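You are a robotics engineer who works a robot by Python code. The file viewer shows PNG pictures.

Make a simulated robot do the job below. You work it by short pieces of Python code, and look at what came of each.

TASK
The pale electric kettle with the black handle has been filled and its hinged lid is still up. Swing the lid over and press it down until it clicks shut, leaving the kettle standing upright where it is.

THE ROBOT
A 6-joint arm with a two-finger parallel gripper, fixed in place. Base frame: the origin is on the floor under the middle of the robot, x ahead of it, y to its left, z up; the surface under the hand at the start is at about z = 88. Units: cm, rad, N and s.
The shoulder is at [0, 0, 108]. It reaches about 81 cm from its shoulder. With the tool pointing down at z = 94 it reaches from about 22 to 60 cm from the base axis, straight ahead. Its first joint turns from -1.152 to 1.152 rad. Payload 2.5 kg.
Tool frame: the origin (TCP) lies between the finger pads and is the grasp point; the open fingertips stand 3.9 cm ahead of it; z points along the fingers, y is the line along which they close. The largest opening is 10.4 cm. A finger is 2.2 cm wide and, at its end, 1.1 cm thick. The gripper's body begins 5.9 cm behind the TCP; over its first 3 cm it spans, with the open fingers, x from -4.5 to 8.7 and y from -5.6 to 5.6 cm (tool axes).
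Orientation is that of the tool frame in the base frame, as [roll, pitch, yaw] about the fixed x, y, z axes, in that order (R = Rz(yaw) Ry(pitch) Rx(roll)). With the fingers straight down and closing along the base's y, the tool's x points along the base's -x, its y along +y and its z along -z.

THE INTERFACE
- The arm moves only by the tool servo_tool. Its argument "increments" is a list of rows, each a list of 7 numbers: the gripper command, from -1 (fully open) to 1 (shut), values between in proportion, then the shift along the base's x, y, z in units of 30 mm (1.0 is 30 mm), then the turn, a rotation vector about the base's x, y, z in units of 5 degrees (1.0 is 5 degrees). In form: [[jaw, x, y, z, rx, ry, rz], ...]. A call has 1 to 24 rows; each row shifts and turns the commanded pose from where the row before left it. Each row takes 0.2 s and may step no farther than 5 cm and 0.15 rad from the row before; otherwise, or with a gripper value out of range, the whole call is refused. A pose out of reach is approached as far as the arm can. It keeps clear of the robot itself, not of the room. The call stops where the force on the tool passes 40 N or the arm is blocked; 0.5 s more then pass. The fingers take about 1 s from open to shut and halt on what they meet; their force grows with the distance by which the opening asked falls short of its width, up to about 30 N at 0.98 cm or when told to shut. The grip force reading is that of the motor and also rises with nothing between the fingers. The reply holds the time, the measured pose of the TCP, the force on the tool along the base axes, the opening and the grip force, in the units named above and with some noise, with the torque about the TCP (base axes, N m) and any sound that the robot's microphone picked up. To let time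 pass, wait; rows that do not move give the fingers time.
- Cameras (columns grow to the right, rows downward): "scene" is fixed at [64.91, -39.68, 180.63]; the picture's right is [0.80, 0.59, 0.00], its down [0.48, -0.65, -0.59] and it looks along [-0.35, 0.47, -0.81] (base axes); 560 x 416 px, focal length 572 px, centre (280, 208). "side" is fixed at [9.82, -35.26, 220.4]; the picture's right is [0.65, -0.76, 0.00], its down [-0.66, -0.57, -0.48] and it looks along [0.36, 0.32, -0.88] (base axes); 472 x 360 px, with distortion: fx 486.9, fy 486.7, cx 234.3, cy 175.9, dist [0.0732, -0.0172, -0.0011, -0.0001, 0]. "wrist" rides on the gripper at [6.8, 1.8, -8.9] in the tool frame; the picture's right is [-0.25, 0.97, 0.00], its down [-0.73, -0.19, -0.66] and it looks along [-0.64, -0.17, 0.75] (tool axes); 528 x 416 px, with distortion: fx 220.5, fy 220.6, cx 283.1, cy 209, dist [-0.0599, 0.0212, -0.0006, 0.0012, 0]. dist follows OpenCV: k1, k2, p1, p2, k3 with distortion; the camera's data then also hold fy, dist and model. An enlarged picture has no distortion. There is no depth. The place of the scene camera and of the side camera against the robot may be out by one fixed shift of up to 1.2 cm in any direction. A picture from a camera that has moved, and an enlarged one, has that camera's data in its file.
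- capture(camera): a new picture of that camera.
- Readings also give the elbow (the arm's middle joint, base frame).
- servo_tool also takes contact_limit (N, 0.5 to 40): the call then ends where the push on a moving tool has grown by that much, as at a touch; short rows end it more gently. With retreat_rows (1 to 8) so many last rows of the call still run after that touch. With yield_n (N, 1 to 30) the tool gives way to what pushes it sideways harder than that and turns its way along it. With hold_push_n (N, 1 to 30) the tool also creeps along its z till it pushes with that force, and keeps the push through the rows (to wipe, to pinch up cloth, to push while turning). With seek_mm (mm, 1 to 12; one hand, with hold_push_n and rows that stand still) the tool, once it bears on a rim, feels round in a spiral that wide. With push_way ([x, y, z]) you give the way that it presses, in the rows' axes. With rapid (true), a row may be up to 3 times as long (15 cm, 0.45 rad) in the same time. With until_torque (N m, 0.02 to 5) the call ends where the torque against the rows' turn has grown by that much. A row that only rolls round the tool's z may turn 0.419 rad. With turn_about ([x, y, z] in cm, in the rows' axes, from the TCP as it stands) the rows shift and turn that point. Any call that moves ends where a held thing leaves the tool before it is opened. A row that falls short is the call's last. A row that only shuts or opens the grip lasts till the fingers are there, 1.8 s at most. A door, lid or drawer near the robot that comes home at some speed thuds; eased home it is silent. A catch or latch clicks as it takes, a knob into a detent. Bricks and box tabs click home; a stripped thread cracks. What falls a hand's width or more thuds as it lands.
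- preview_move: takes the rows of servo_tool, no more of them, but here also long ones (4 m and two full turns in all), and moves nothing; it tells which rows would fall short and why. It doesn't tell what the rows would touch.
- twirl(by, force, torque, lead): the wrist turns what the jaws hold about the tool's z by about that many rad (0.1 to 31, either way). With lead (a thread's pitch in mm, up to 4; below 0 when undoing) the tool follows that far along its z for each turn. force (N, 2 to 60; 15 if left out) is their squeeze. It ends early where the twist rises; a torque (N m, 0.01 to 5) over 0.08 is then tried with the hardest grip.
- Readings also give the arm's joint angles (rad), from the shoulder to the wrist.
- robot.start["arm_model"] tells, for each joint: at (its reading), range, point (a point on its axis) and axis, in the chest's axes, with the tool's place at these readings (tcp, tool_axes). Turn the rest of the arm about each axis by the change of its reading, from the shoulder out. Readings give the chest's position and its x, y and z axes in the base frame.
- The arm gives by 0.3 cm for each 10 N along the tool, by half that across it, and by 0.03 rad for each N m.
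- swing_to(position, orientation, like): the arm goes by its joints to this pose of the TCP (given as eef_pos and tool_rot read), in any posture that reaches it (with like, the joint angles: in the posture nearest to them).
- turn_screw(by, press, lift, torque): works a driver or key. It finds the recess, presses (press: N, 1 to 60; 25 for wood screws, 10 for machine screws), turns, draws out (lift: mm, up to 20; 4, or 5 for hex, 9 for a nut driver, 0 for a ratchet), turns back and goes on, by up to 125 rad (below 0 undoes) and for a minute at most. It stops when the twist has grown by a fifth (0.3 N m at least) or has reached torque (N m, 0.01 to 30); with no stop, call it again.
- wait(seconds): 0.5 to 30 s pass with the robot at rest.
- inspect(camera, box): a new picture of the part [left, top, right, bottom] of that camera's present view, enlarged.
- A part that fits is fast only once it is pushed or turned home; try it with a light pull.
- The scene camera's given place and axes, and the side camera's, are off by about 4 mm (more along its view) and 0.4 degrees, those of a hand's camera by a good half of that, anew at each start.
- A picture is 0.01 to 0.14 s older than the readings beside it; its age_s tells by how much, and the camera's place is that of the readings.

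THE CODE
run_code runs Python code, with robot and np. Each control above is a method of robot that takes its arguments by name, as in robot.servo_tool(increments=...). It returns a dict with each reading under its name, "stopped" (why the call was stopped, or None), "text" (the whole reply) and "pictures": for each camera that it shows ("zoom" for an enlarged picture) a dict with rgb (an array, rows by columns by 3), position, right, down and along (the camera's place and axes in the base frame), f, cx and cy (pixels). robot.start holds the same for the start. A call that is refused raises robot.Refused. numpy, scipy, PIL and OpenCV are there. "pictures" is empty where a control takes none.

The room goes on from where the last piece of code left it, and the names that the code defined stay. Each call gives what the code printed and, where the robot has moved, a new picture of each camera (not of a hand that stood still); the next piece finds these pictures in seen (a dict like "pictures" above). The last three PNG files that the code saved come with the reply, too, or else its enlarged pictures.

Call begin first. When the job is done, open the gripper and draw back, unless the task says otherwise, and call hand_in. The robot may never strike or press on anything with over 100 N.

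Request:
begin()

```text
The code runs in /workdir/runs/start0.
time: 0.0
eef_pos: [23.74, -16.68, 128.2]
tool_rot: [3.141, 0.002, -3.141]
wrist_force: [-0.3, 0.2, -0.1]
ft_torque: [0.0, -0.03, 0.01]
gripper_width: 10.41
gripper_force: 0.0
joint angles: [0.613, 0.014, 0.0, 1.356, -0.784, 2.213, -1.396]
elbow: [2.29, -2.03, 141.06]
chest position: [0.14, 0.0, 107.99]
chest axes: [[1.0, 0.0, 0.0], [0.0, 1.0, 0.0], [0.0, 0.0, 1.0]]
at 0 s; pictures: scene, wrist, side
```

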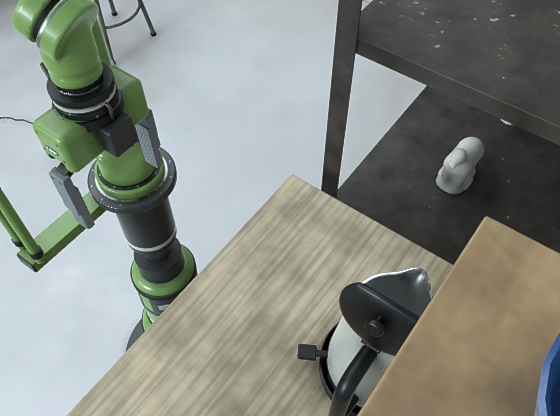

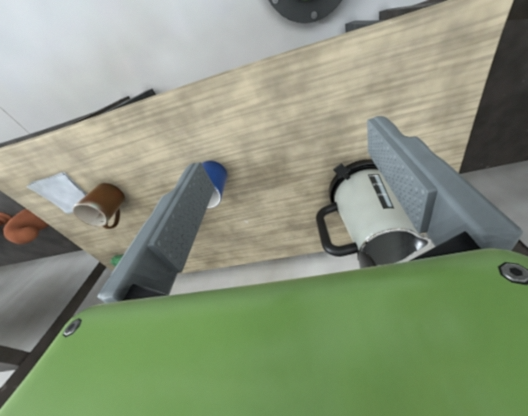

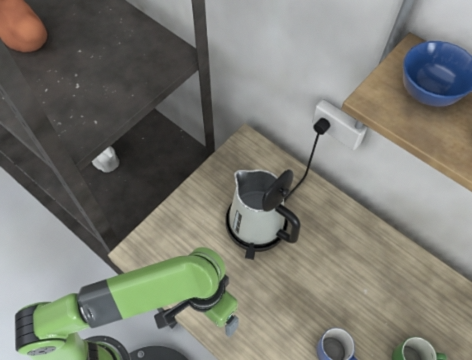

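```python
print(robot.start.keys())
print(robot.start["arm_model"])
for k,v in robot.start['pictures'].items():
    print(k,{a:b for a,b in v.items() if a!='rgb'})
a=robot.inspect(camera="side",box=[205,150,325,270])
b=robot.inspect(camera="scene",box=[285,256,465,416])
c=robot.inspect(camera="wrist",box=[300,140,460,290])
for r in (a,b,c):
    print({a:b for a,b in r['pictures']['zoom'].items() if a!='rgb'}, r['pictures']['zoom']['rgb'].shape)
```

```text
dict_keys(['stopped', 'text', 'time', 'eef_pos', 'tool_rot', 'wrist_force', 'ft_torque', 'gripper_width', 'gripper_force', 'joint angles', 'elbow', 'chest position', 'chest axes', 'pictures', 'arm_model'])
{'at': [0.61261, 0.01414, 0.0, 1.35577, -0.78295, 2.21308, -1.39626], 'range': [[-1.11701, 1.11701], [-1.46608, 2.05949], [0.0, 0.0], [0.03491, 2.56563], [-2.86234, 2.86234], [-2.86234, 2.86234], [-3.00197, 3.00197]], 'point': [[0.0, 0.0, -11.5], [0.0, 0.0, 0.0], [0.11, -0.08, 9.9], [2.62, -1.84, 32.96], [9.1, -6.4, 37.36], [23.82, -16.74, 41.03], [23.83, -16.73, 34.63]], 'axis': [[0.0, 0.0, -1.0], [0.575, 0.8182, 0.0], [0.0, 0.0, 0.0], [0.575, 0.8182, 0.0], [0.8017, -0.5634, 0.1995], [0.8536, 0.1504, -0.4987], [0.0015, 0.0012, -1.0]], 'slides': [False, False, False, False, False, False, False], 'tcp': [23.85, -16.71, 20.18], 'tool_axes': [[-1.0, 0.0006, -0.0015], [0.0006, 1.0, 0.0012], [0.0015, 0.0012, -1.0]]}
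scene {'position': array([ 64.91, -39.68, 180.63]), 'right': array([0.804 , 0.5946, 0.    ]), 'down': array([ 0.4805, -0.6497, -0.589 ]), 'along': array([-0.3502,  0.4736, -0.8081]), 'f': 571.5, 'cx': 280.0, 'cy': 208.0, 'age_s': 0.105}
wrist {'position': array([ 16.96, -14.99, 137.11]), 'right': array([0.2528, 0.9675, 0.0014]), 'down': array([ 0.7283, -0.1913,  0.658 ]), 'along': array([ 0.6369, -0.1654, -0.753 ]), 'f': 220.5, 'cx': 283.1, 'cy': 209.0, 'fy': 220.6, 'dist': array([-0.0599,  0.0212, -0.0006,  0.0012,  0.    ]), 'model': 'radial', 'age_s': 0.106}
side {'position': array([  9.82, -35.26, 220.4 ]), 'right': array([ 0.6545, -0.756 ,  0.    ]), 'down': array([-0.6624, -0.5734, -0.4821]), 'along': array([ 0.3645,  0.3156, -0.8761]), 'f': 486.9, 'cx': 234.3, 'cy': 175.9, 'fy': 486.7, 'dist': array([ 0.0732, -0.0172, -0.0011, -0.0001,  0.    ]), 'model': 'radial', 'age_s': 0.113}
{'position': array([  9.82, -35.26, 220.4 ]), 'right': array([ 0.6545, -0.756 ,  0.    ]), 'down': array([-0.6624, -0.5734, -0.4821]), 'along': array([ 0.3645,  0.3156, -0.8761]), 'f': 1450.8, 'cx': 144.8, 'cy': 77.2, 'age_s': 0.113} (357, 472, 3)
{'position': array([ 64.91, -39.68, 180.63]), 'right': array([0.804 , 0.5946, 0.    ]), 'down': array([ 0.4805, -0.6497, -0.589 ]), 'along': array([-0.3502,  0.4736, -0.8081]), 'f': 1485.8, 'cx': 33.0, 'cy': -124.8, 'age_s': 0.105} (416, 560, 3)
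{'position': array([ 16.96, -14.99, 137.11]), 'right': array([0.2528, 0.9675, 0.0014]), 'down': array([ 0.7283, -0.1913,  0.658 ]), 'along': array([ 0.6369, -0.1654, -0.753 ]), 'f': 595.4, 'cx': -5.7, 'cy': 191.9, 'age_s': 0.106} (419, 528, 3)
at 0 s; pictures: 002_zoom.png, 003_zoom.png, 004_zoom.png
```

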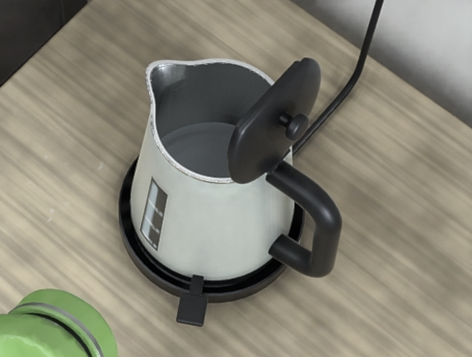

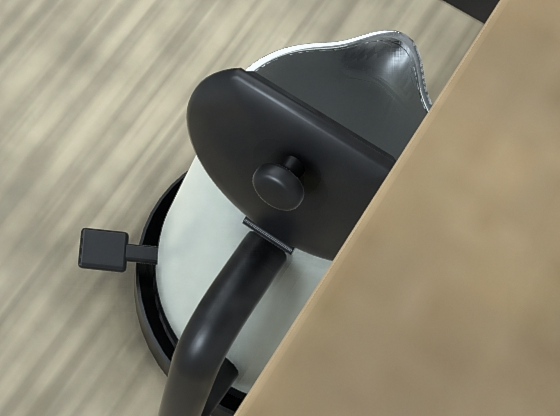

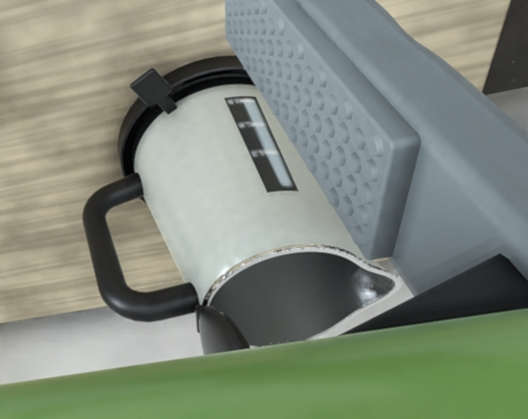

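```python
import cv2
from PIL import Image
def ray(p,u,v):
    f=p['f']; fy=p.get('fy',f)
    if 'dist' in p:
        K=np.array([[f,0,p['cx']],[0,fy,p['cy']],[0,0,1.]])
        x,y=cv2.undistortPoints(np.array([[[u,v]]],float),K,np.array(p['dist'],float))[0,0]
    else:
        x,y=(u-p['cx'])/f,(v-p['cy'])/fy
    d=x*np.array(p['right'])+y*np.array(p['down'])+np.array(p['along'])
    return np.array(p['position'],float),d/np.linalg.norm(d)
def tri(*obs):
    A=np.zeros((3,3));b=np.zeros(3);rs=[ray(*o) for o in obs]
    for o,d in rs:
        M=np.eye(3)-np.outer(d,d);A+=M;b+=M@o
    X=np.linalg.solve(A,b)
    return X.round(2),[round(float(np.linalg.norm(np.cross(X-o,d))),2) for o,d in rs]
def onz(p,u,v,z):
    o,d=ray(p,u,v);return (o+d*(z-o[2])/d[2]).round(2)
def proj(p,X):
    X=np.atleast_2d(X)-p['position'];c=np.stack([X@p['right'],X@p['down'],X@p['along']],1)
    K=np.array([[p['f'],0,p['cx']],[0,p.get('fy',p['f']),p['cy']],[0,0,1.]])
    return cv2.projectPoints(c,np.zeros(3),np.zeros(3),K,np.array(p.get('dist',np.zeros(5)),float))[0][:,0]
A=a['pictures']['zoom'];B=b['pictures']['zoom'];C=c['pictures']['zoom']
S0=robot.start['pictures']
print('knob',tri((A,298,126),(B,278,186)))
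print('spout',tri((A,150,65),(B,403,33),(C,392,268)))
print('switch',tri((A,191,310),(B,103,249),(C,151,87)))
print('hinge',tri((A,277,168),(B,268,235)))
print('shelf corner',tri((S0['side'],343,104),(S0['scene'],486,216)))
print('table corner',tri((S0['side'],108,256),(S0['scene'],293,175)))
for n,p in (('A',A),('B',B),('C',C)):
    Image.fromarray(p['rgb']).resize((p['rgb'].shape[1]*2,p['rgb'].shape[0]*2),Image.LANCZOS).save(n+'.png')
```

```text
knob (array([ 57.03, -10.4 , 118.01]), [0.02, 0.02])
spout (array([ 57.09,   5.67, 108.05]), [0.66, 0.72, 0.75])
switch (array([47.21, -8.41, 91.81]), [0.24, 0.14, 0.26])
hinge (array([ 56.84,  -9.18, 109.34]), [0.26, 0.26])
shelf corner (array([ 62.81, -14.88, 150.43]), [0.27, 0.27])
table corner (array([22.  , 22.58, 88.37]), [0.24, 0.24])
at 0 s; pictures: A.png, B.png, C.png
```

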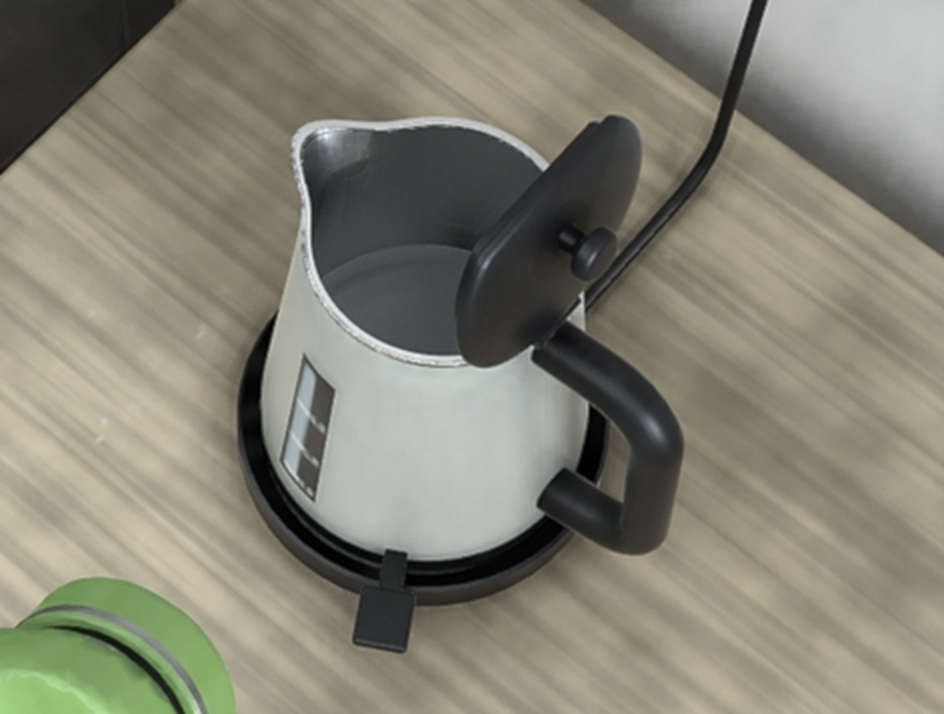

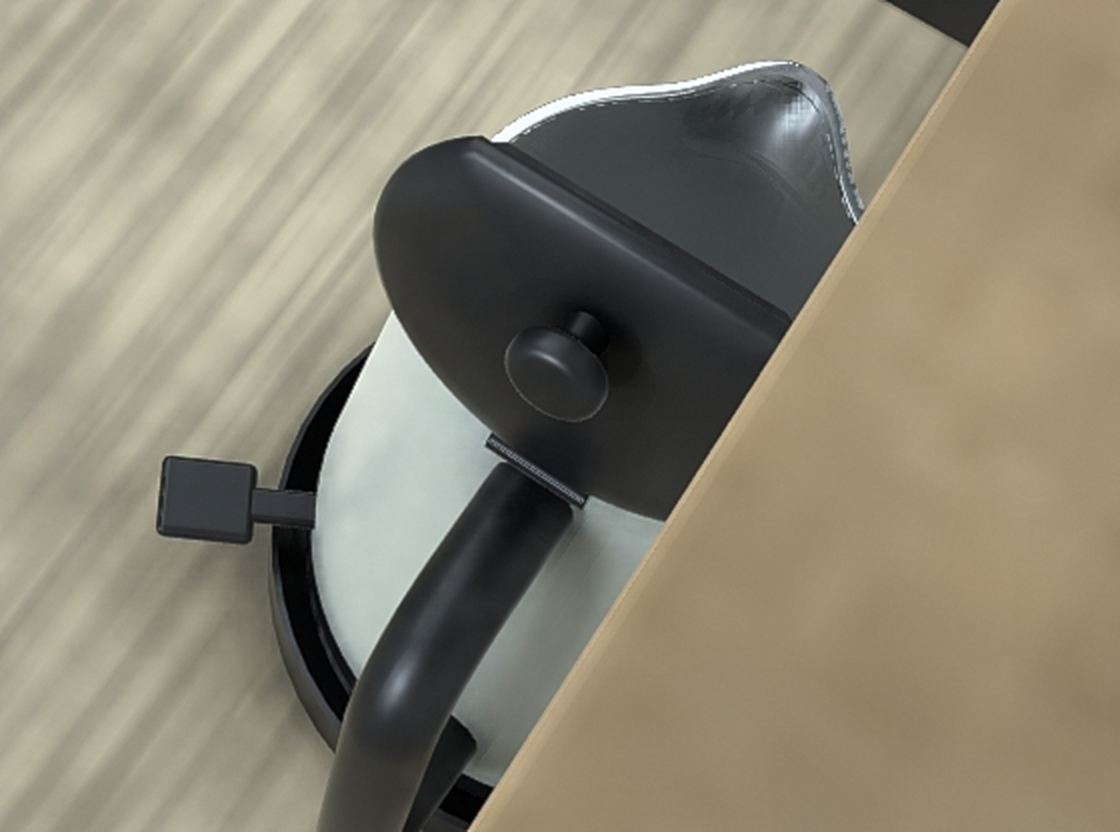

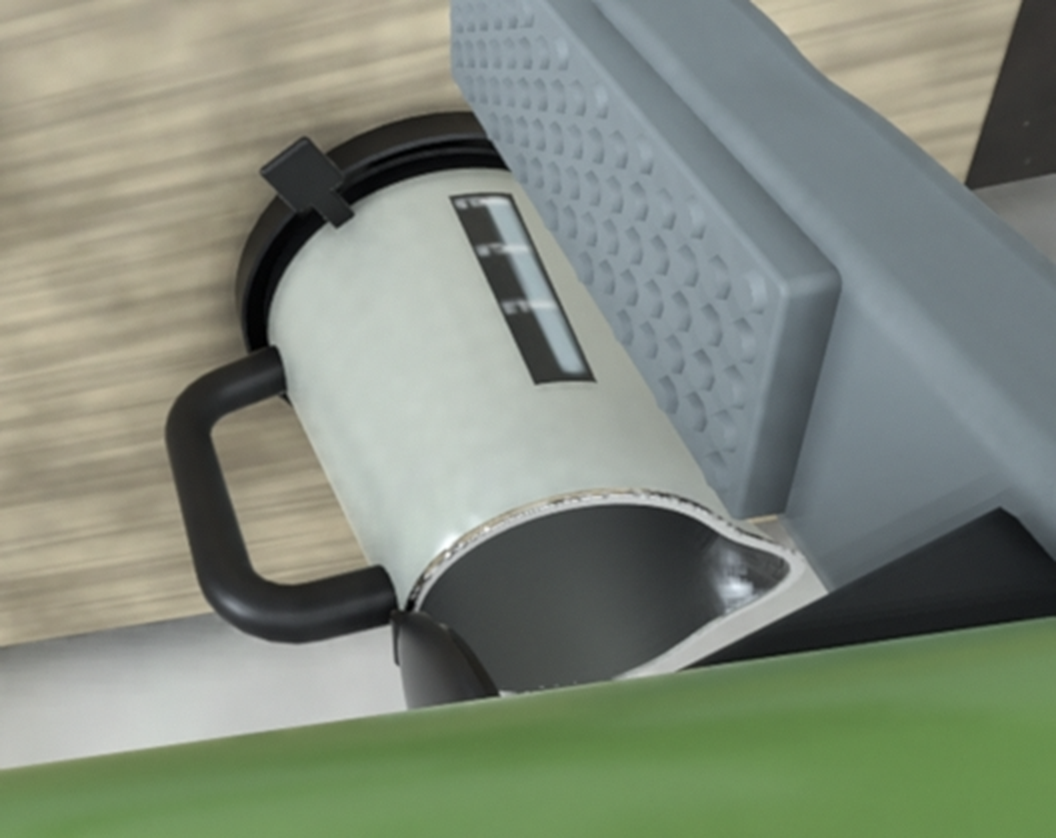

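```python
from scipy.spatial.transform import Rotation as Rot
state={'p':np.array(robot.start['eef_pos'],float),'R':Rot.from_euler('xyz',robot.start['tool_rot'])}
def upd(r):
    state['p']=np.array(r['eef_pos'],float);state['R']=Rot.from_euler('xyz',r['tool_rot']);return r
R0=Rot.from_matrix(np.diag([-1.,1,-1]))
def Rt(tilt,yaw=0,roll=0):
    return Rot.from_euler('z',yaw,degrees=True)*Rot.from_euler('y',-tilt,degrees=True)*R0*Rot.from_euler('z',roll,degrees=True)
def rows_to(p,R,jaw,step=2.0,astep=4.0,p0=None,Rs=None):
    p0=state['p'] if p0 is None else p0;Rs=state['R'] if Rs is None else Rs
    d=np.array(p,float)-p0;rv=np.degrees((R*Rs.inv()).as_rotvec())
    n=int(max(1,np.ceil(np.linalg.norm(d)/step),np.ceil(np.linalg.norm(rv)/astep)))
    return [[jaw,*(d/n/3),*(rv/n/5)] for _ in range(n)]
def go(p,R,jaw,step=2.0,astep=4.0,**k):
    rows=[[float(x) for x in r] for r in rows_to(p,R,jaw,step,astep)]
    r=upd(robot.servo_tool(increments=rows,**k));print(r['text']);return r
print(Rt(25).apply([0,0,1]))
rows=rows_to([42,-9,123],Rt(20),-1)
print(robot.preview_move(increments=[[float(x) for x in r] for r in rows])['text'])
for t in (30,35,40):
  for P in ([54,-15,123],[55,-2,114]):
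    print(t,P,robot.preview_move(increments=[[float(x) for x in r] for r in rows_to(P,Rt(t),-1,4,6)])['text'])
r=go([42,-9,123],Rt(20),-1)
```

```text
[ 0.42261826  0.         -0.90630779]
every row is in reach
30 [54, -15, 123] every row is in reach
30 [55, -2, 114] every row is in reach
35 [54, -15, 123] every row is in reach
35 [55, -2, 114] every row is in reach
40 [54, -15, 123] every row is in reach
40 [55, -2, 114] every row is in reach
time: 2.8
eef_pos: [42.23, -9.07, 123.15]
tool_rot: [-3.139, 0.348, -3.14]
wrist_force: [-0.2, -0.3, 0.4]
ft_torque: [0.02, -0.01, -0.01]
gripper_width: 10.41
gripper_force: 0.1
joint angles: [0.253, 0.201, 0.0, 1.368, -0.335, 1.468, -0.691]
elbow: [8.71, -2.43, 139.72]
joints allow a turn about the tool's z of: [3.665, -2.269]
chest position: [0.14, 0.0, 107.99]
chest axes: [[1.0, 0.0, 0.0], [0.0, 1.0, 0.0], [0.0, 0.0, 1.0]]
at 3 s; pictures: scene, wrist, side
```

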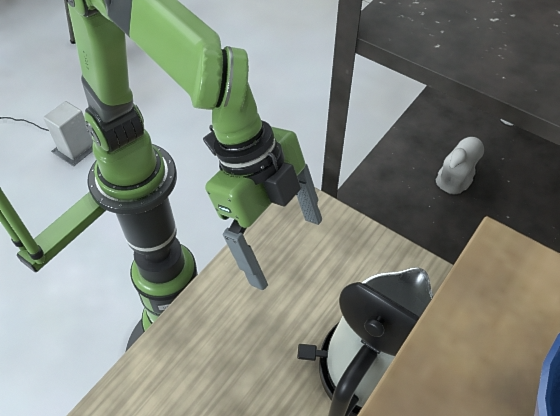

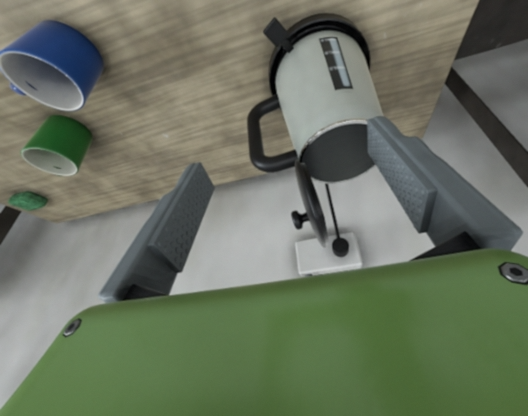

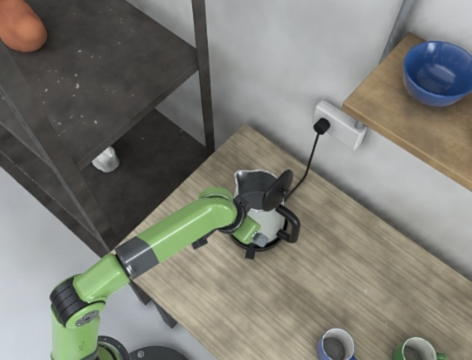

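```python
d=robot.inspect(camera="wrist",box=[240,110,390,260]);D=d['pictures']['zoom']
Image.fromarray(D['rgb']).resize((D['rgb'].shape[1]*2,D['rgb'].shape[0]*2),Image.LANCZOS).save('D.png')
print({a:b for a,b in D.items() if a!='rgb'},D['rgb'].shape)
print(proj(D,[[57.03,-10.4,118.01],[56.84,-9.18,109.34],[57.09,5.67,108.05]])*2)
```

```text
{'position': array([ 32.66,  -7.47, 129.03]), 'right': array([0.2405, 0.9669, 0.0854]), 'down': array([ 0.4616, -0.1913,  0.8662]), 'along': array([ 0.8538, -0.1689, -0.4923]), 'f': 604.3, 'cx': 174.5, 'cy': 276.6, 'age_s': 0.109} (419, 528, 3)
[[ 443.36774881  655.58601842]
 [ 446.87965945  333.52142603]
 [1049.47366921  160.60312652]]
at 3 s; pictures: D.png
```

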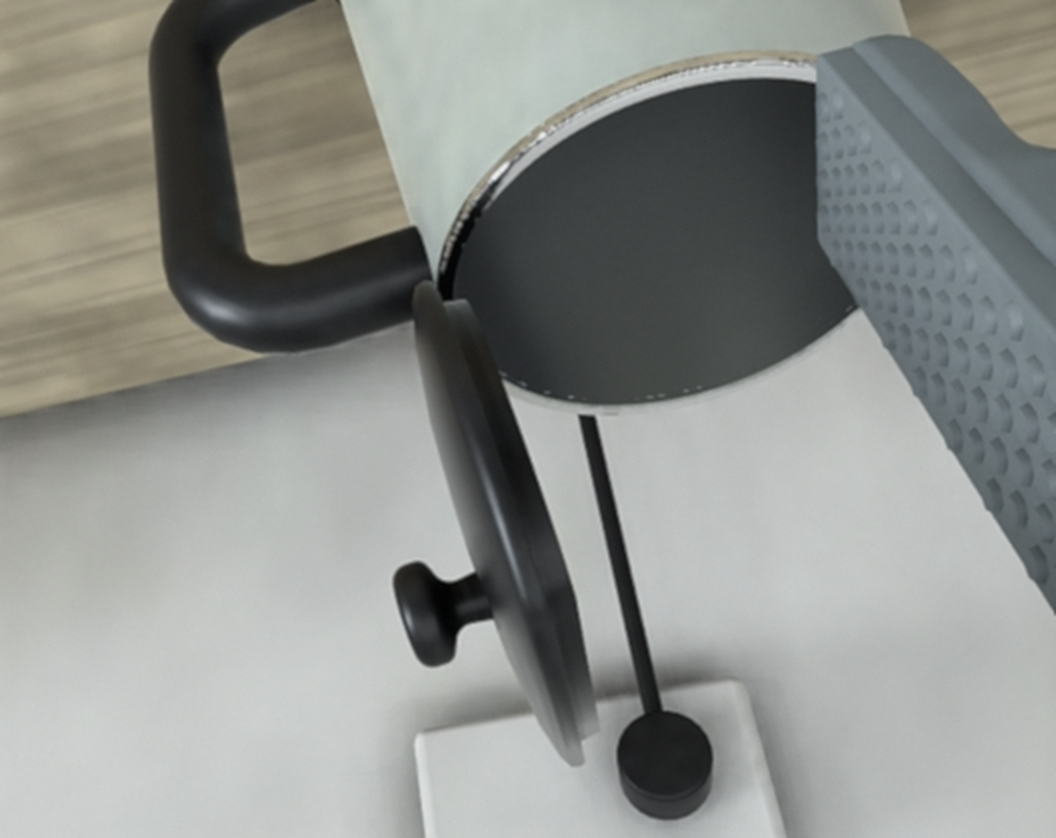

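```python
e=robot.inspect(camera="wrist",box=[255,5,385,125]);E=e['pictures']['zoom']
Image.fromarray(E['rgb']).resize((E['rgb'].shape[1]*2,E['rgb'].shape[0]*2),Image.LANCZOS).save('E.png')
for z in (108,108.5,109,109.5,110):
    pts=np.array([onz(D,u/2,v/2,z) for u,v in [(438,270),(460,205),(520,140),(600,88),(700,55),(800,52),(850,325),(760,383),(680,408),(600,416),(520,400)]])
    M=np.c_[2*pts[:,:2],np.ones(len(pts))];s=np.linalg.lstsq(M,(pts[:,:2]**2).sum(1),rcond=None)[0]
    rr=np.sqrt(s[2]+s[0]**2+s[1]**2)
    pa=np.array([onz(A,u/2,v/2,z) for u,v in [(299,240),(310,285),(345,330),(400,358),(455,366),(430,117),(490,125),(545,160)]])
    M=np.c_[2*pa[:,:2],np.ones(len(pa))];s2=np.linalg.lstsq(M,(pa[:,:2]**2).sum(1),rcond=None)[0]
    print(z,s[:2].round(2),rr.round(2),'side',s2[:2].round(2),np.sqrt(s2[2]+s2[0]**2+s2[1]**2).round(2))
```

```text
108 [57.85 -3.07] 6.44 side [57.73 -2.43] 6.1
108.5 [57.26 -3.17] 6.29 side [57.52 -2.58] 6.07
109 [56.66 -3.28] 6.14 side [57.31 -2.72] 6.04
109.5 [56.06 -3.38] 5.99 side [57.09 -2.87] 6.02
110 [55.46 -3.49] 5.83 side [56.88 -3.02] 5.99
at 3 s; pictures: E.png
```

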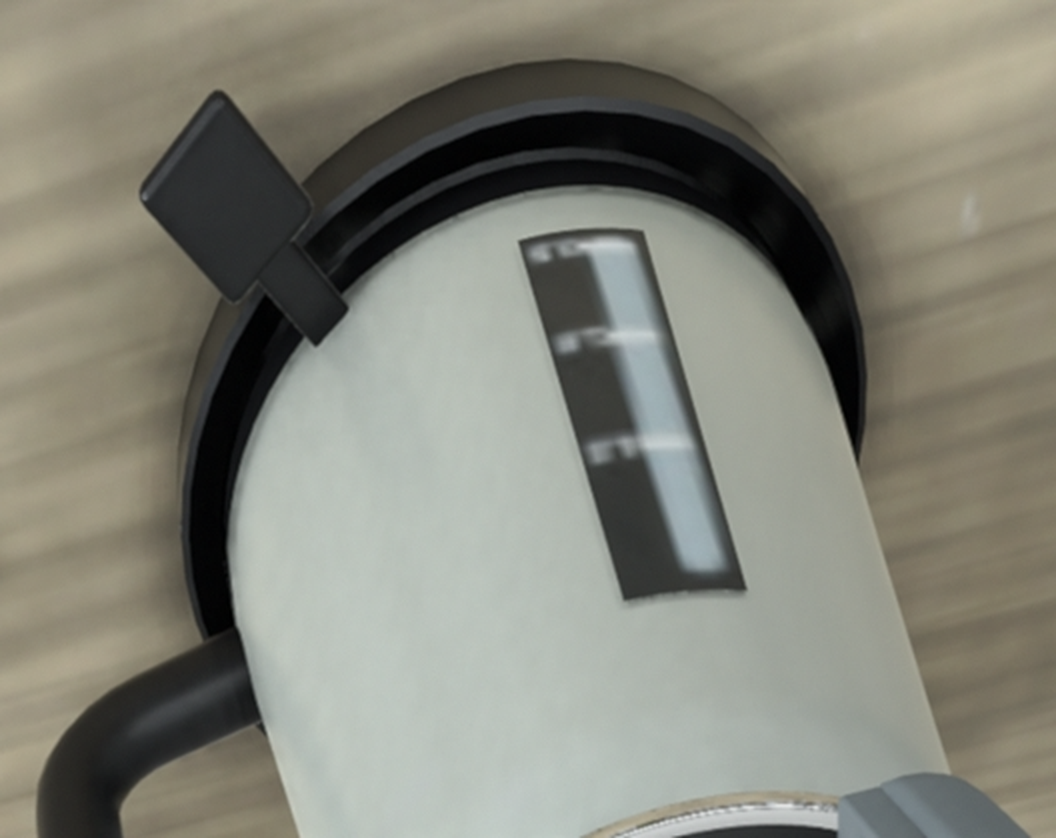

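```python
h=lambda p,u,v:(p,u/2,v/2)
for n,cc,ee,aa in [('gTL',(534,384),(624,601),(336,391)),('gTR',(596,380),(747,589),(304,353)),('gBL',(449,196),(518,241),(314,502)),('gBR',(511,194),(643,231),(280,461)),('sw',(302,174),(226,198),(384,619))]:
    X,er=tri(h(C,*cc),h(E,*ee));o,dd=ray(*h(A,*aa));off=(X-o)-dd*((X-o)@dd)
    print(n,X,er,'off from side ray',off.round(2),tri(h(C,*cc),h(E,*ee),h(A,*aa)))
print('knob',tri(h(D,418,614),h(A,596,254),h(B,556,373)))
def onx(p,u,v,x):
    o,d=ray(p,u,v);return (o+d*(x-o[0])/d[0]).round(2)
for n,uv in dict(knobtop=(405,617),knobbase=(487,595),lidbottom=(425,285),under=(465,300)).items(): print(n,onx(*h(D,*uv),56.8))
print('lid top near corner',tri(h(D,548,592),h(B,480,140),h(A,480,245)))
print('lid top far corner',tri(h(D,578,764),h(A,612,116)))
```

```text
gTL [ 49.66  -3.05 104.52] [0.12, 0.12] off from side ray [-0.68 -0.21 -0.3 ] (array([ 50.73,  -2.63, 103.35]), [0.1, 0.31, 0.22])
gTR [ 50.25  -0.8  104.3 ] [0.13, 0.13] off from side ray [-0.64 -0.26 -0.3 ] (array([ 51.33,  -0.29, 103.11]), [0.11, 0.31, 0.2])
gBL [48.62 -2.95 93.5 ] [0.16, 0.16] off from side ray [-0.61 -0.31 -0.27] (array([49.39, -2.59, 92.42]), [0.1, 0.39, 0.37])
gBR [49.22 -0.36 93.43] [0.14, 0.14] off from side ray [-0.56 -0.3  -0.26] (array([5.004e+01, 8.000e-02, 9.224e+01]), [0.08, 0.36, 0.3])
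sw [46.69 -8.74 92.33] [0.11, 0.11] off from side ray [-0.64 -0.19 -0.23] (array([47.25, -8.59, 91.62]), [0.15, 0.34, 0.41])
knob (array([ 57.01, -10.42, 117.26]), [0.52, 0.28, 0.33])
knobtop [ 56.8  -11.11 117.02]
knobbase [ 56.8   -9.22 116.85]
lidbottom [ 56.8   -9.54 107.64]
under [ 56.8   -8.58 108.44]
lid top near corner (array([ 53.08,  -7.41, 119.43]), [0.62, 0.37, 0.56])
lid top far corner (array([ 61.45,  -7.79, 119.57]), [0.25, 0.25])
at 3 s; pictures: none, as the robot has not moved
```

```python
r=go([43,-15.5,123],Rt(30),1,step=1.2)
r=go([55.6,-15.3,121.1],Rt(30),1,step=1.5,contact_limit=4)
def look(boxes):
    out={}
    for cam,bx in boxes.items():
        z=robot.inspect(camera=cam,box=bx)['pictures']['zoom'];out[cam]=z
        Image.fromarray(z['rgb']).resize((z['rgb'].shape[1]*2,z['rgb'].shape[0]*2),Image.LANCZOS).save('z_'+cam+'.png')
    return out
BX={'scene':[285,256,465,416],'side':[205,150,325,270],'wrist':[200,90,440,280]}
Z=look(BX)
```

```text
time: 4.4
eef_pos: [42.69, -15.5, 122.77]
tool_rot: [3.138, 0.527, -3.141]
wrist_force: [0.8, -0.1, -0.7]
ft_torque: [0.04, 0.03, -0.03]
gripper_width: 0.01
gripper_force: 29.1
joint angles: [0.449, 0.185, 0.0, 1.454, -0.077, 1.22, -0.864]
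elbow: [7.76, -3.9, 139.6]
joints allow a turn about the tool's z of: [3.84, -2.094]
chest position: [0.14, 0.0, 107.99]
chest axes: [[1.0, 0.0, 0.0], [0.0, 1.0, 0.0], [0.0, 0.0, 1.0]]
time: 10.1
eef_pos: [55.76, -15.23, 120.97]
tool_rot: [3.14, 0.525, -3.141]
wrist_force: [1.3, 0.1, -0.4]
ft_torque: [0.01, 0.03, 0.02]
gripper_width: 0.01
gripper_force: 29.1
joint angles: [0.326, 0.614, 0.0, 0.843, -0.223, 1.405, -0.75]
elbow: [20.15, -6.72, 133.37]
joints allow a turn about the tool's z of: [3.665, -2.269]
chest position: [0.14, 0.0, 107.99]
chest axes: [[1.0, 0.0, 0.0], [0.0, 1.0, 0.0], [0.0, 0.0, 1.0]]
at 10 s; pictures: scene, wrist, side, z_scene.png, z_side.png, z_wrist.png
```

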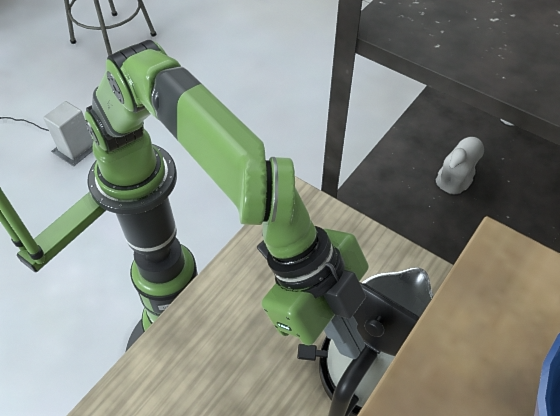

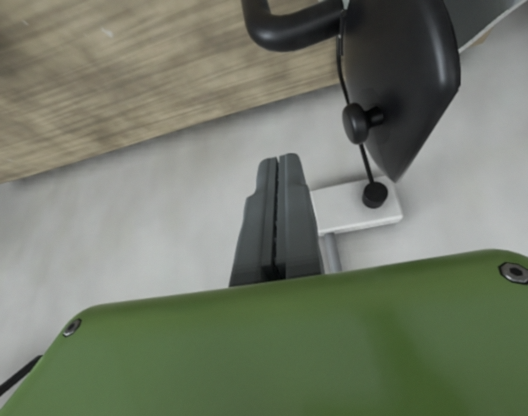

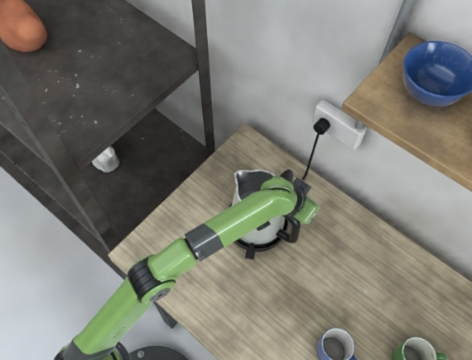

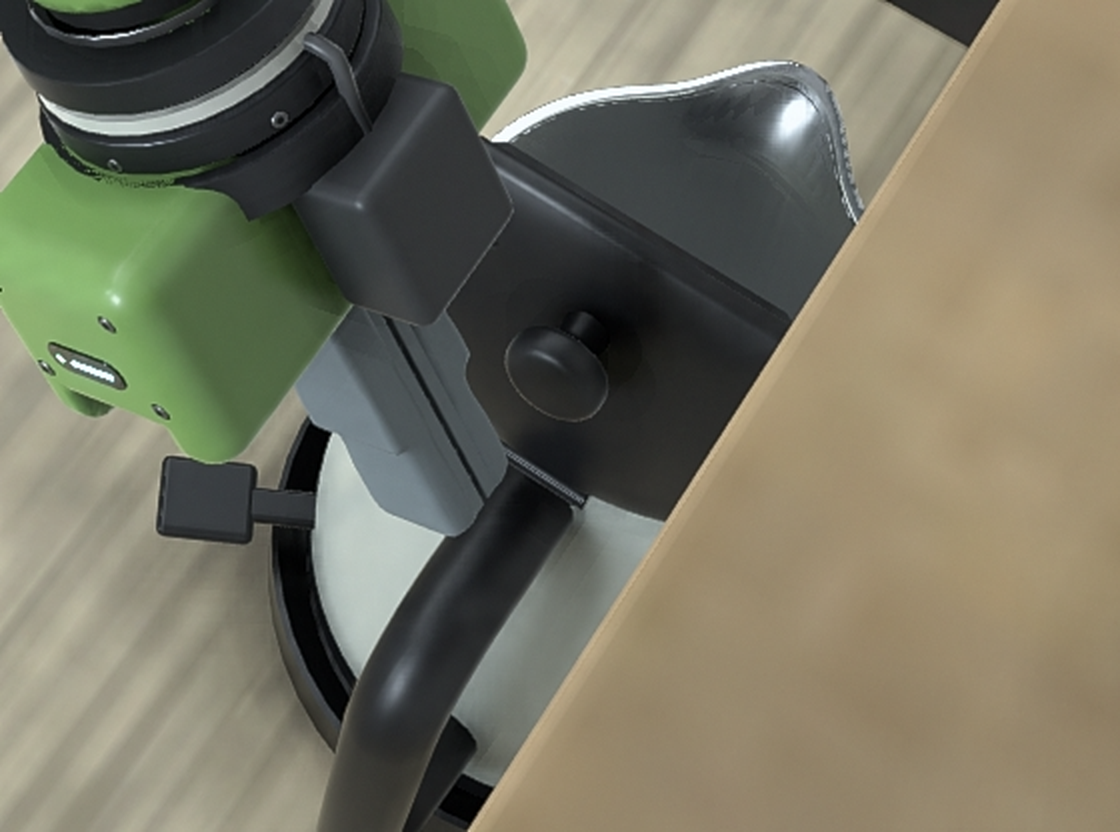

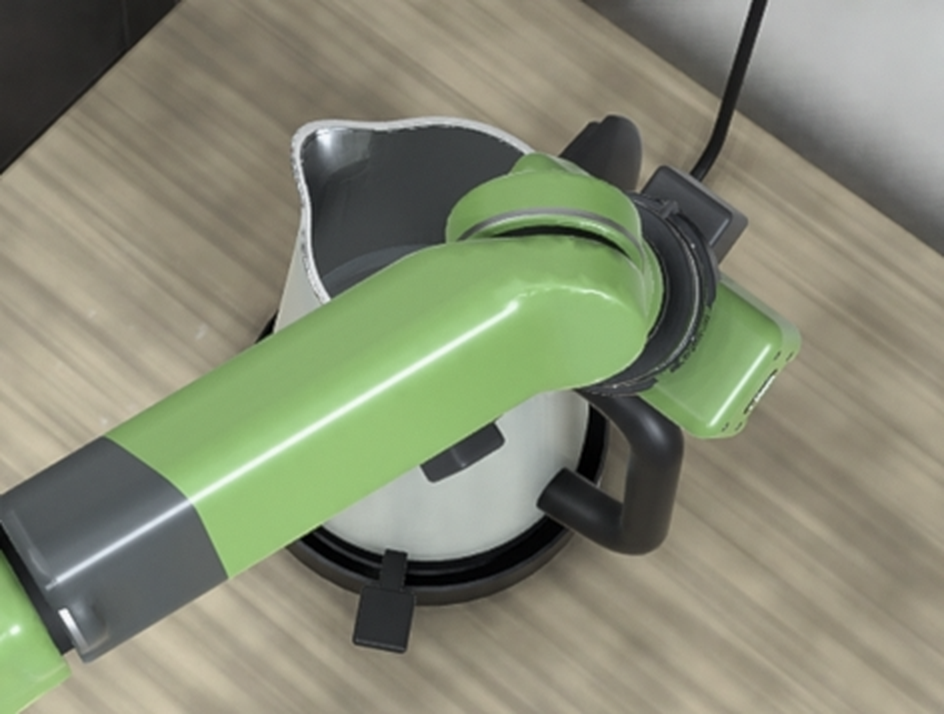

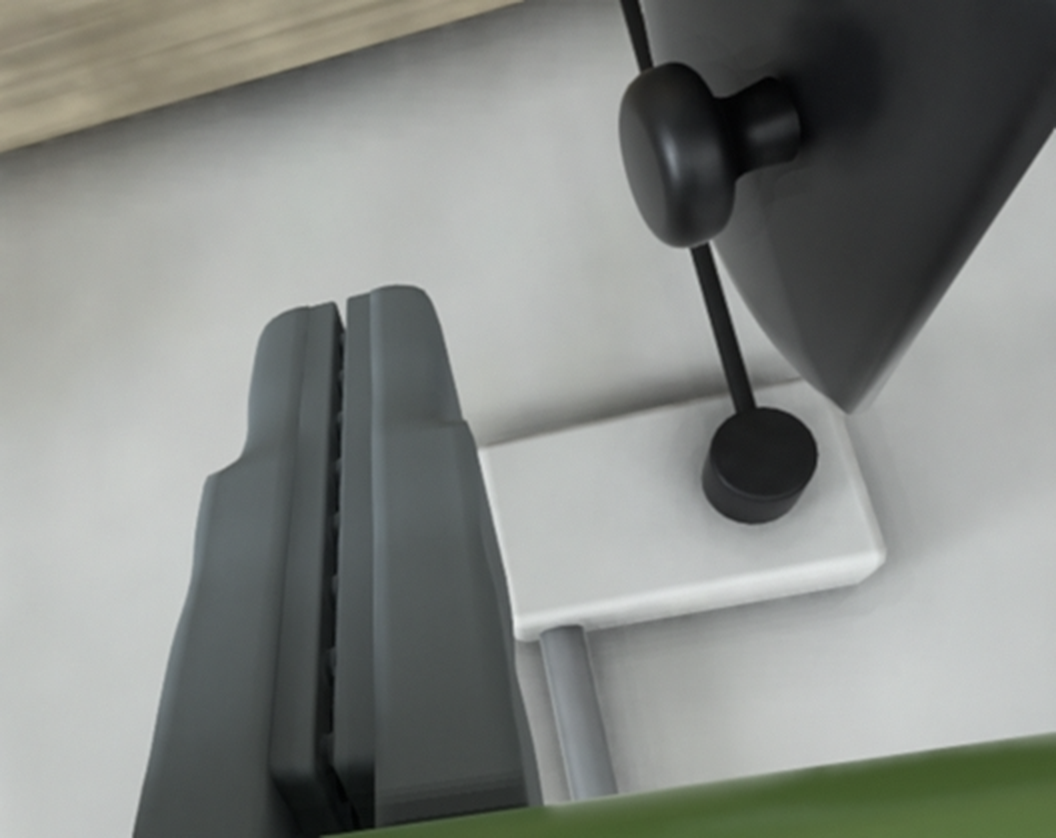

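```python
W=Z['wrist'];Sc=Z['scene']
tool=lambda v:state['p']+state['R'].apply(v)
print('tip low edge',tool([1.1,0,3.9]).round(2),proj(W,[tool([1.1,0,3.9]),tool([1.1,1.1,3.9]),tool([1.1,-1.1,3.9])])*2)
print('tip upper edge scene',proj(Sc,[tool([-1.1,0,3.9]),tool([-1.1,-1.1,3.9]),tool([1.1,-1.1,3.9])])*2)
o,dd=ray(*h(Sc,487,500));X=tool([-1.1,0,3.9]);sh=(X-o)-dd*((X-o)@dd);print('scene shift',sh.round(2))
B2=dict(B);B2['position']=B['position']+sh
print('knob centre wrist only',tri(h(D,425,614),h(W,677,155)))
print('knob centre all',tri(h(D,425,614),h(W,677,155),h(B2,557,372)))
print('knob top',tri(h(D,403,618),h(W,642,162),h(B2,552,382)))
print('knob base',tri(h(D,490,595),h(W,785,118),h(B2,592,325)))
W0=seen['wrist']
print('lid far corner',tri(h(D,578,764),h(W,848,411)))
print('hinge',tri(h(B2,537,470),h(D,428,300),(W0,343,22)))
```

```text
tip low edge [ 56.76 -15.22 117.04] [[345.53767299 247.313336  ]
 [419.22551397 228.94371326]
 [273.7879521  265.19980528]]
tip upper edge scene [[506.35708609 578.69930884]
 [479.51712531 618.85295889]
 [399.97269844 586.10478935]]
scene shift [ 1.2  -1.04 -0.57]
knob centre wrist only (array([ 56.24, -10.59, 117.3 ]), [0.02, 0.02])
knob centre all (array([ 57.98, -10.6 , 116.21]), [0.31, 0.46, 0.24])
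knob top (array([ 58.  , -11.05, 116.23]), [0.36, 0.43, 0.16])
knob base (array([ 57.98,  -9.01, 116.05]), [0.3, 0.48, 0.26])
lid far corner (array([ 60.68,  -8.02, 119.67]), [0.06, 0.06])
hinge (array([ 57.69,  -9.25, 107.1 ]), [0.26, 0.42, 0.53])
at 10 s; pictures: none, as the robot has not moved
```

```python
def offs(obs,X):
    o,dd=ray(*obs);X=np.array(X);return ((X-o)-dd*((X-o)@dd))
s1=offs(h(B,557,372),[56.24,-10.59,117.3]);s2=offs(h(B,207,500),[46.69,-8.74,92.33]);print(s1.round(2),s2.round(2))
totool=lambda X:state['R'].inv().apply(np.array(X)-state['p'])
o,dd=ray(*h(W,343,299));ot=totool(o);dt=state['R'].inv().apply(dd)
for w in (0.4,0.6,0.8,1.1): print('wrist: w',w,(ot+dt*(w-ot[0])/dt[0]).round(2))
for s in (np.zeros(3),s1):
    o,dd=ray(*h(Sc,487,500));ot=totool(o+s);dt=state['R'].inv().apply(dd)
    print('scene y=0',(ot+dt*(0-ot[1])/dt[1]).round(2),'dir',dt.round(2))
    for uv in [(450,535),(385,510)]:
        o,dd=ray(*h(Sc,*uv));ot=totool(o+s);dt=state['R'].inv().apply(dd)
        print('  y=-1.1',(ot+dt*(-1.1-ot[1])/dt[1]).round(2))
```

```text
[-0.74 -0.49 -0.14] [-0.6  -0.26  0.03]
wrist: w 0.4 [ 0.4  -0.23  3.73]
wrist: w 0.6 [ 0.6  -0.17  3.33]
wrist: w 0.8 [ 0.8  -0.11  2.93]
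wrist: w 1.1 [ 1.1  -0.01  2.33]
scene y=0 [-1.88  0.    0.76] dir [0.56 0.38 0.74]
  y=-1.1 [-1.68 -1.1   0.66]
  y=-1.1 [ 0.07 -1.1   0.68]
scene y=0 [-0.44  0.    1.47] dir [0.56 0.38 0.74]
  y=-1.1 [-0.21 -1.1   1.41]
  y=-1.1 [ 1.58 -1.1   1.43]
at 10 s; pictures: none, as the robot has not moved
```

```python
def toolray(p,u,v,P,R):
    o,dd=ray(p,u,v);return R.inv().apply(o-P),R.inv().apply(dd)
P1=np.array([42.23,-9.07,123.15]);R1=Rot.from_euler('xyz',[-3.139,0.348,-3.14])
Wd=d['pictures']['zoom']
for n,(p,u,v),y in [('right low',h(D,817,54),5.2),('right up',h(D,819,240),5.2)]:
    ot,dt=toolray(p,u,v,P1,R1);print(n,ot.round(2),(ot+dt*(y-ot[1])/dt[1]).round(2))
P0=np.array(robot.start['eef_pos']);Rs=Rot.from_euler('xyz',robot.start['tool_rot'])
for n,(u,v),y in [('left low',(201,163),-5.2),('left up',(214,187),-5.2),('right low',(368,120),5.2),('right up',(368,152),5.2)]:
    ot,dt=toolray(S0['wrist'],u,v,P0,Rs);print(n,ot.round(2),(ot+dt*(y-ot[1])/dt[1]).round(2))
Image.fromarray(S0['wrist']['rgb'][90:320,80:528]).resize((1344,690),Image.LANCZOS).save('w0.png')
Image.fromarray(S0['scene']['rgb'][80:250,20:190]).resize((850,850),Image.LANCZOS).save('s0.png')
```

```text
right low [ 6.99  1.59 -8.79] [1.53 5.2  4.14]
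right up [ 6.99  1.59 -8.79] [-0.64  5.2   4.14]
left low [ 6.76  1.7  -8.92] [ 1.33 -5.2   3.64]
left up [ 6.76  1.7  -8.92] [-0.59 -5.2   3.58]
right low [ 6.76  1.7  -8.92] [1.51 5.2  3.42]
right up [ 6.76  1.7  -8.92] [-0.55  5.2   3.54]
at 10 s; pictures: w0.png, s0.png
```

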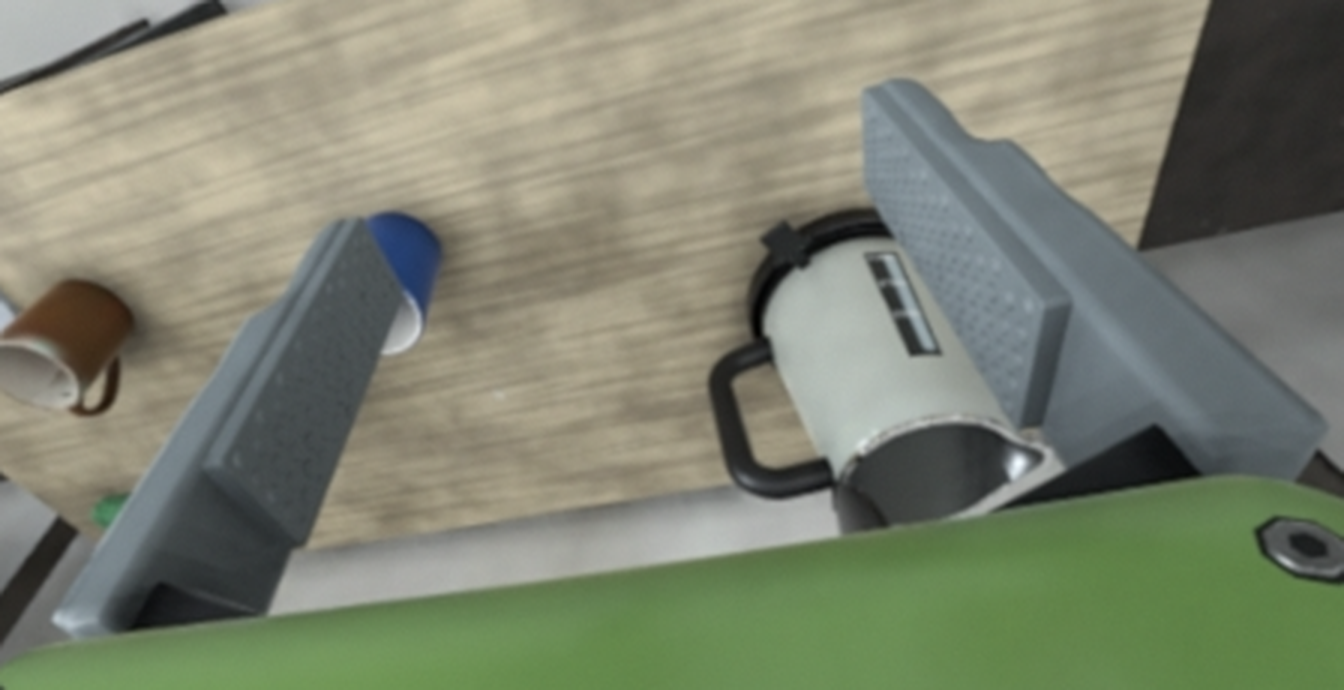

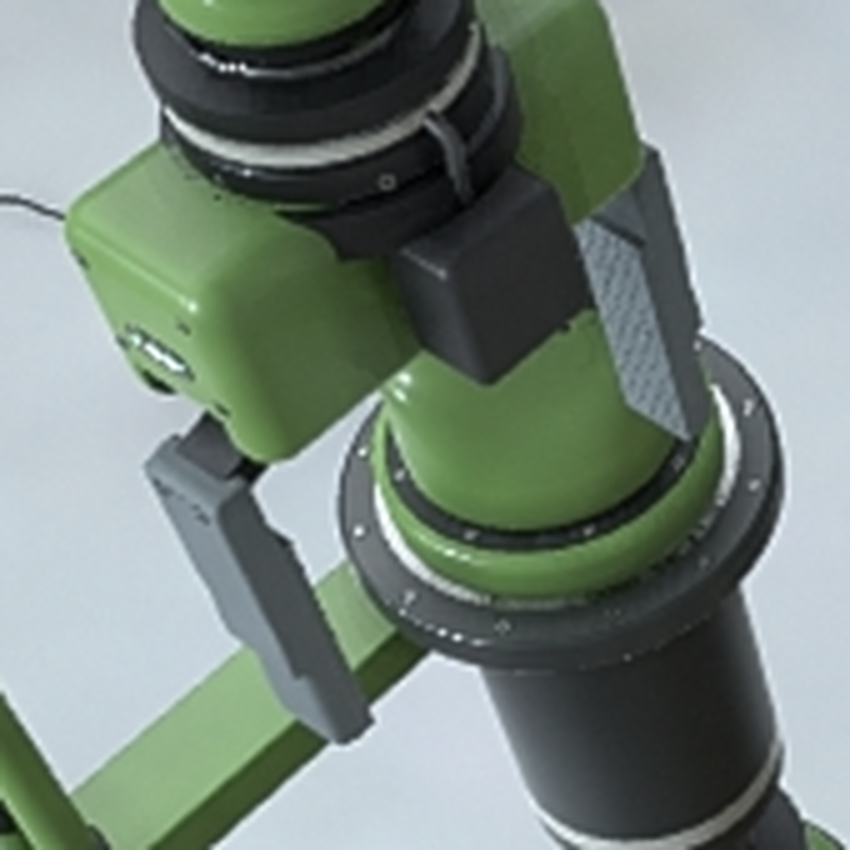

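```python
EDGE=np.array([1.45,0,1.55]);RT=Rt(30)
tcp_for=lambda e:np.array(e,float)-RT.apply(EDGE)
r=go(tcp_for([56.3,-13.1,117.1]),RT,1,step=0.8,contact_limit=4)
print(tool(EDGE).round(2))
BX={'scene':[285,256,465,416],'wrist':[200,40,440,230]}
Z=look(BX)
```

```text
time: 11.8
eef_pos: [56.75, -13.03, 119.32]
tool_rot: [-3.136, 0.517, -3.14]
wrist_force: [-0.3, 0.3, 0.4]
ft_torque: [0.0, -0.01, -0.05]
gripper_width: 0.01
gripper_force: 29.9
joint angles: [0.272, 0.62, 0.0, 0.897, -0.227, 1.326, -0.675]
elbow: [20.66, -5.76, 133.57]
joints allow a turn about the tool's z of: [3.665, -2.269]
chest position: [0.14, 0.0, 107.99]
chest axes: [[1.0, 0.0, 0.0], [0.0, 1.0, 0.0], [0.0, 0.0, 1.0]]
[ 56.26 -13.04 117.26]
at 12 s; pictures: scene, wrist, side, z_scene.png, z_wrist.png
```

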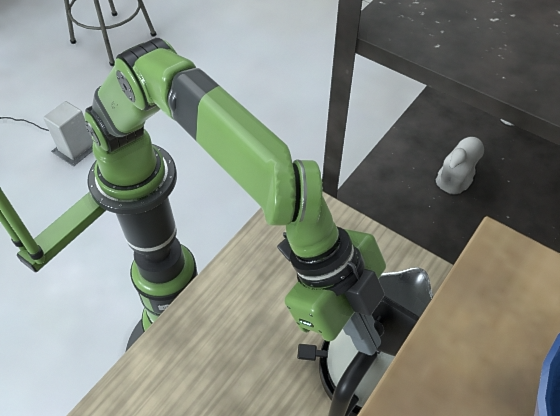

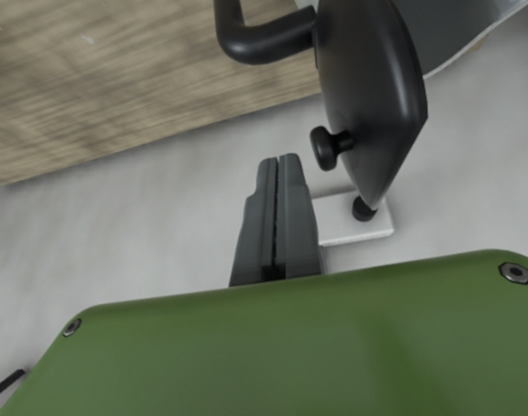

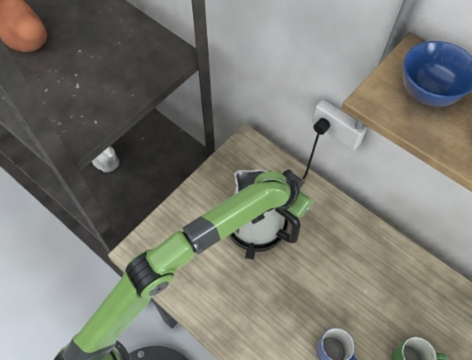

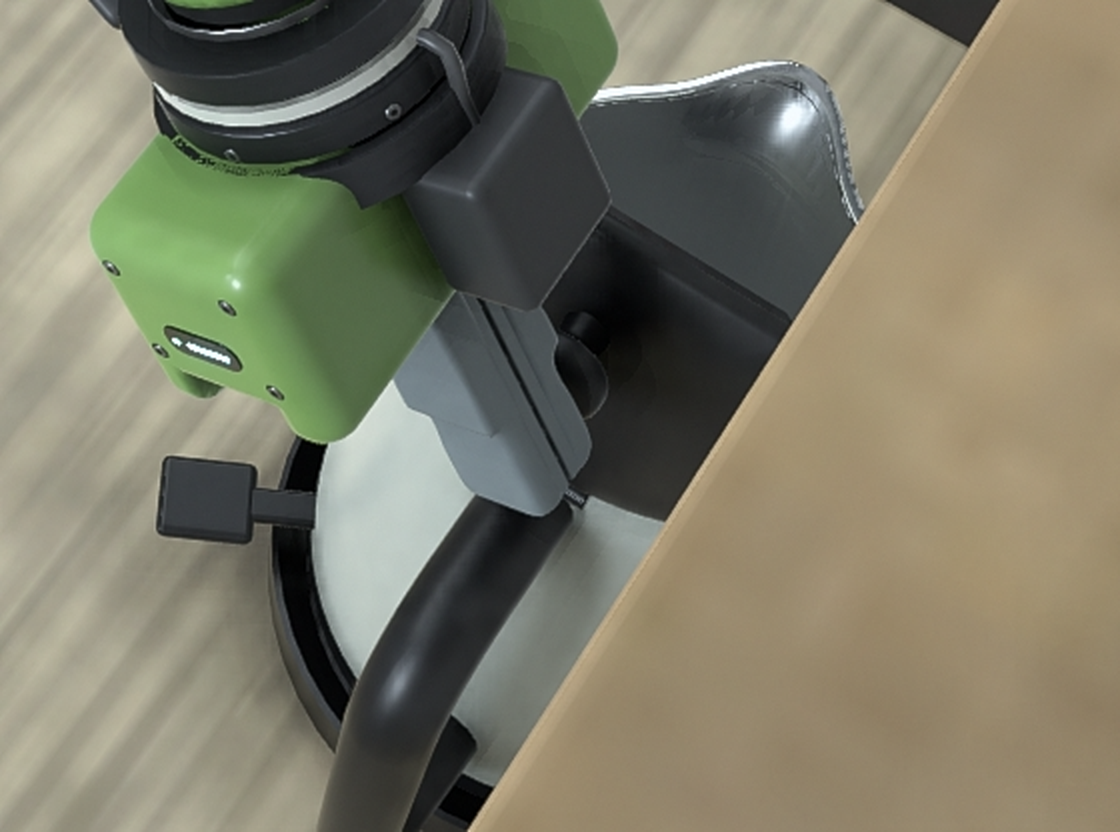

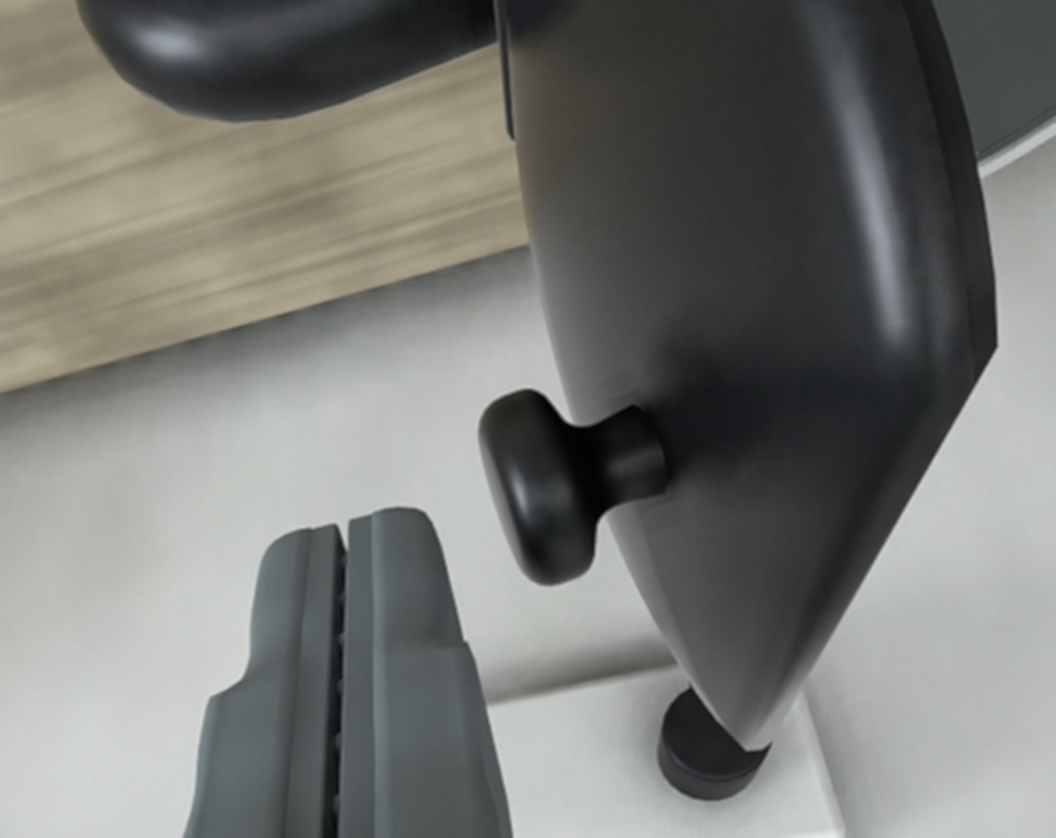

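```python
H=np.array([56.3,-9.6,109.2]);RAD=8.13
def edge_at(th):
    t=np.radians(th);off=-1.0+0.6*np.clip((60-th)/40,0,1)
    return H+np.array([0,RAD*np.cos(t)+off,RAD*np.sin(t)])
def path(pts,jaw=1,**k):
    p=state['p'].copy();rows=[]
    for q in pts:
        rows.append([jaw,*[float(x) for x in (q-p)/3],0,0,0]);p=q
    r=upd(robot.servo_tool(increments=rows,**k));print(r['text']);print('edge',tool(EDGE).round(2));return r
r=path([tcp_for(edge_at(t)) for t in np.arange(104,63,-3.)],contact_limit=7)
BX={'scene':[285,256,465,416],'wrist':[200,40,440,230]}
Z=look(BX)
```

```text
time: 15.2
eef_pos: [56.86, -7.37, 118.6]
tool_rot: [-3.136, 0.517, -3.139]
wrist_force: [0.1, 0.0, -0.5]
ft_torque: [-0.05, -0.01, -0.01]
gripper_width: 0.01
gripper_force: 29.3
joint angles: [0.154, 0.569, 0.0, 1.014, -0.255, 1.229, -0.518]
elbow: [19.63, -3.01, 134.46]
joints allow a turn about the tool's z of: [3.491, -2.443]
chest position: [0.14, 0.0, 107.99]
chest axes: [[1.0, 0.0, 0.0], [0.0, 1.0, 0.0], [0.0, 0.0, 1.0]]
heard: click
edge [ 56.37  -7.38 116.54]
at 15 s; pictures: scene, wrist, side, z_scene.png, z_wrist.png
```

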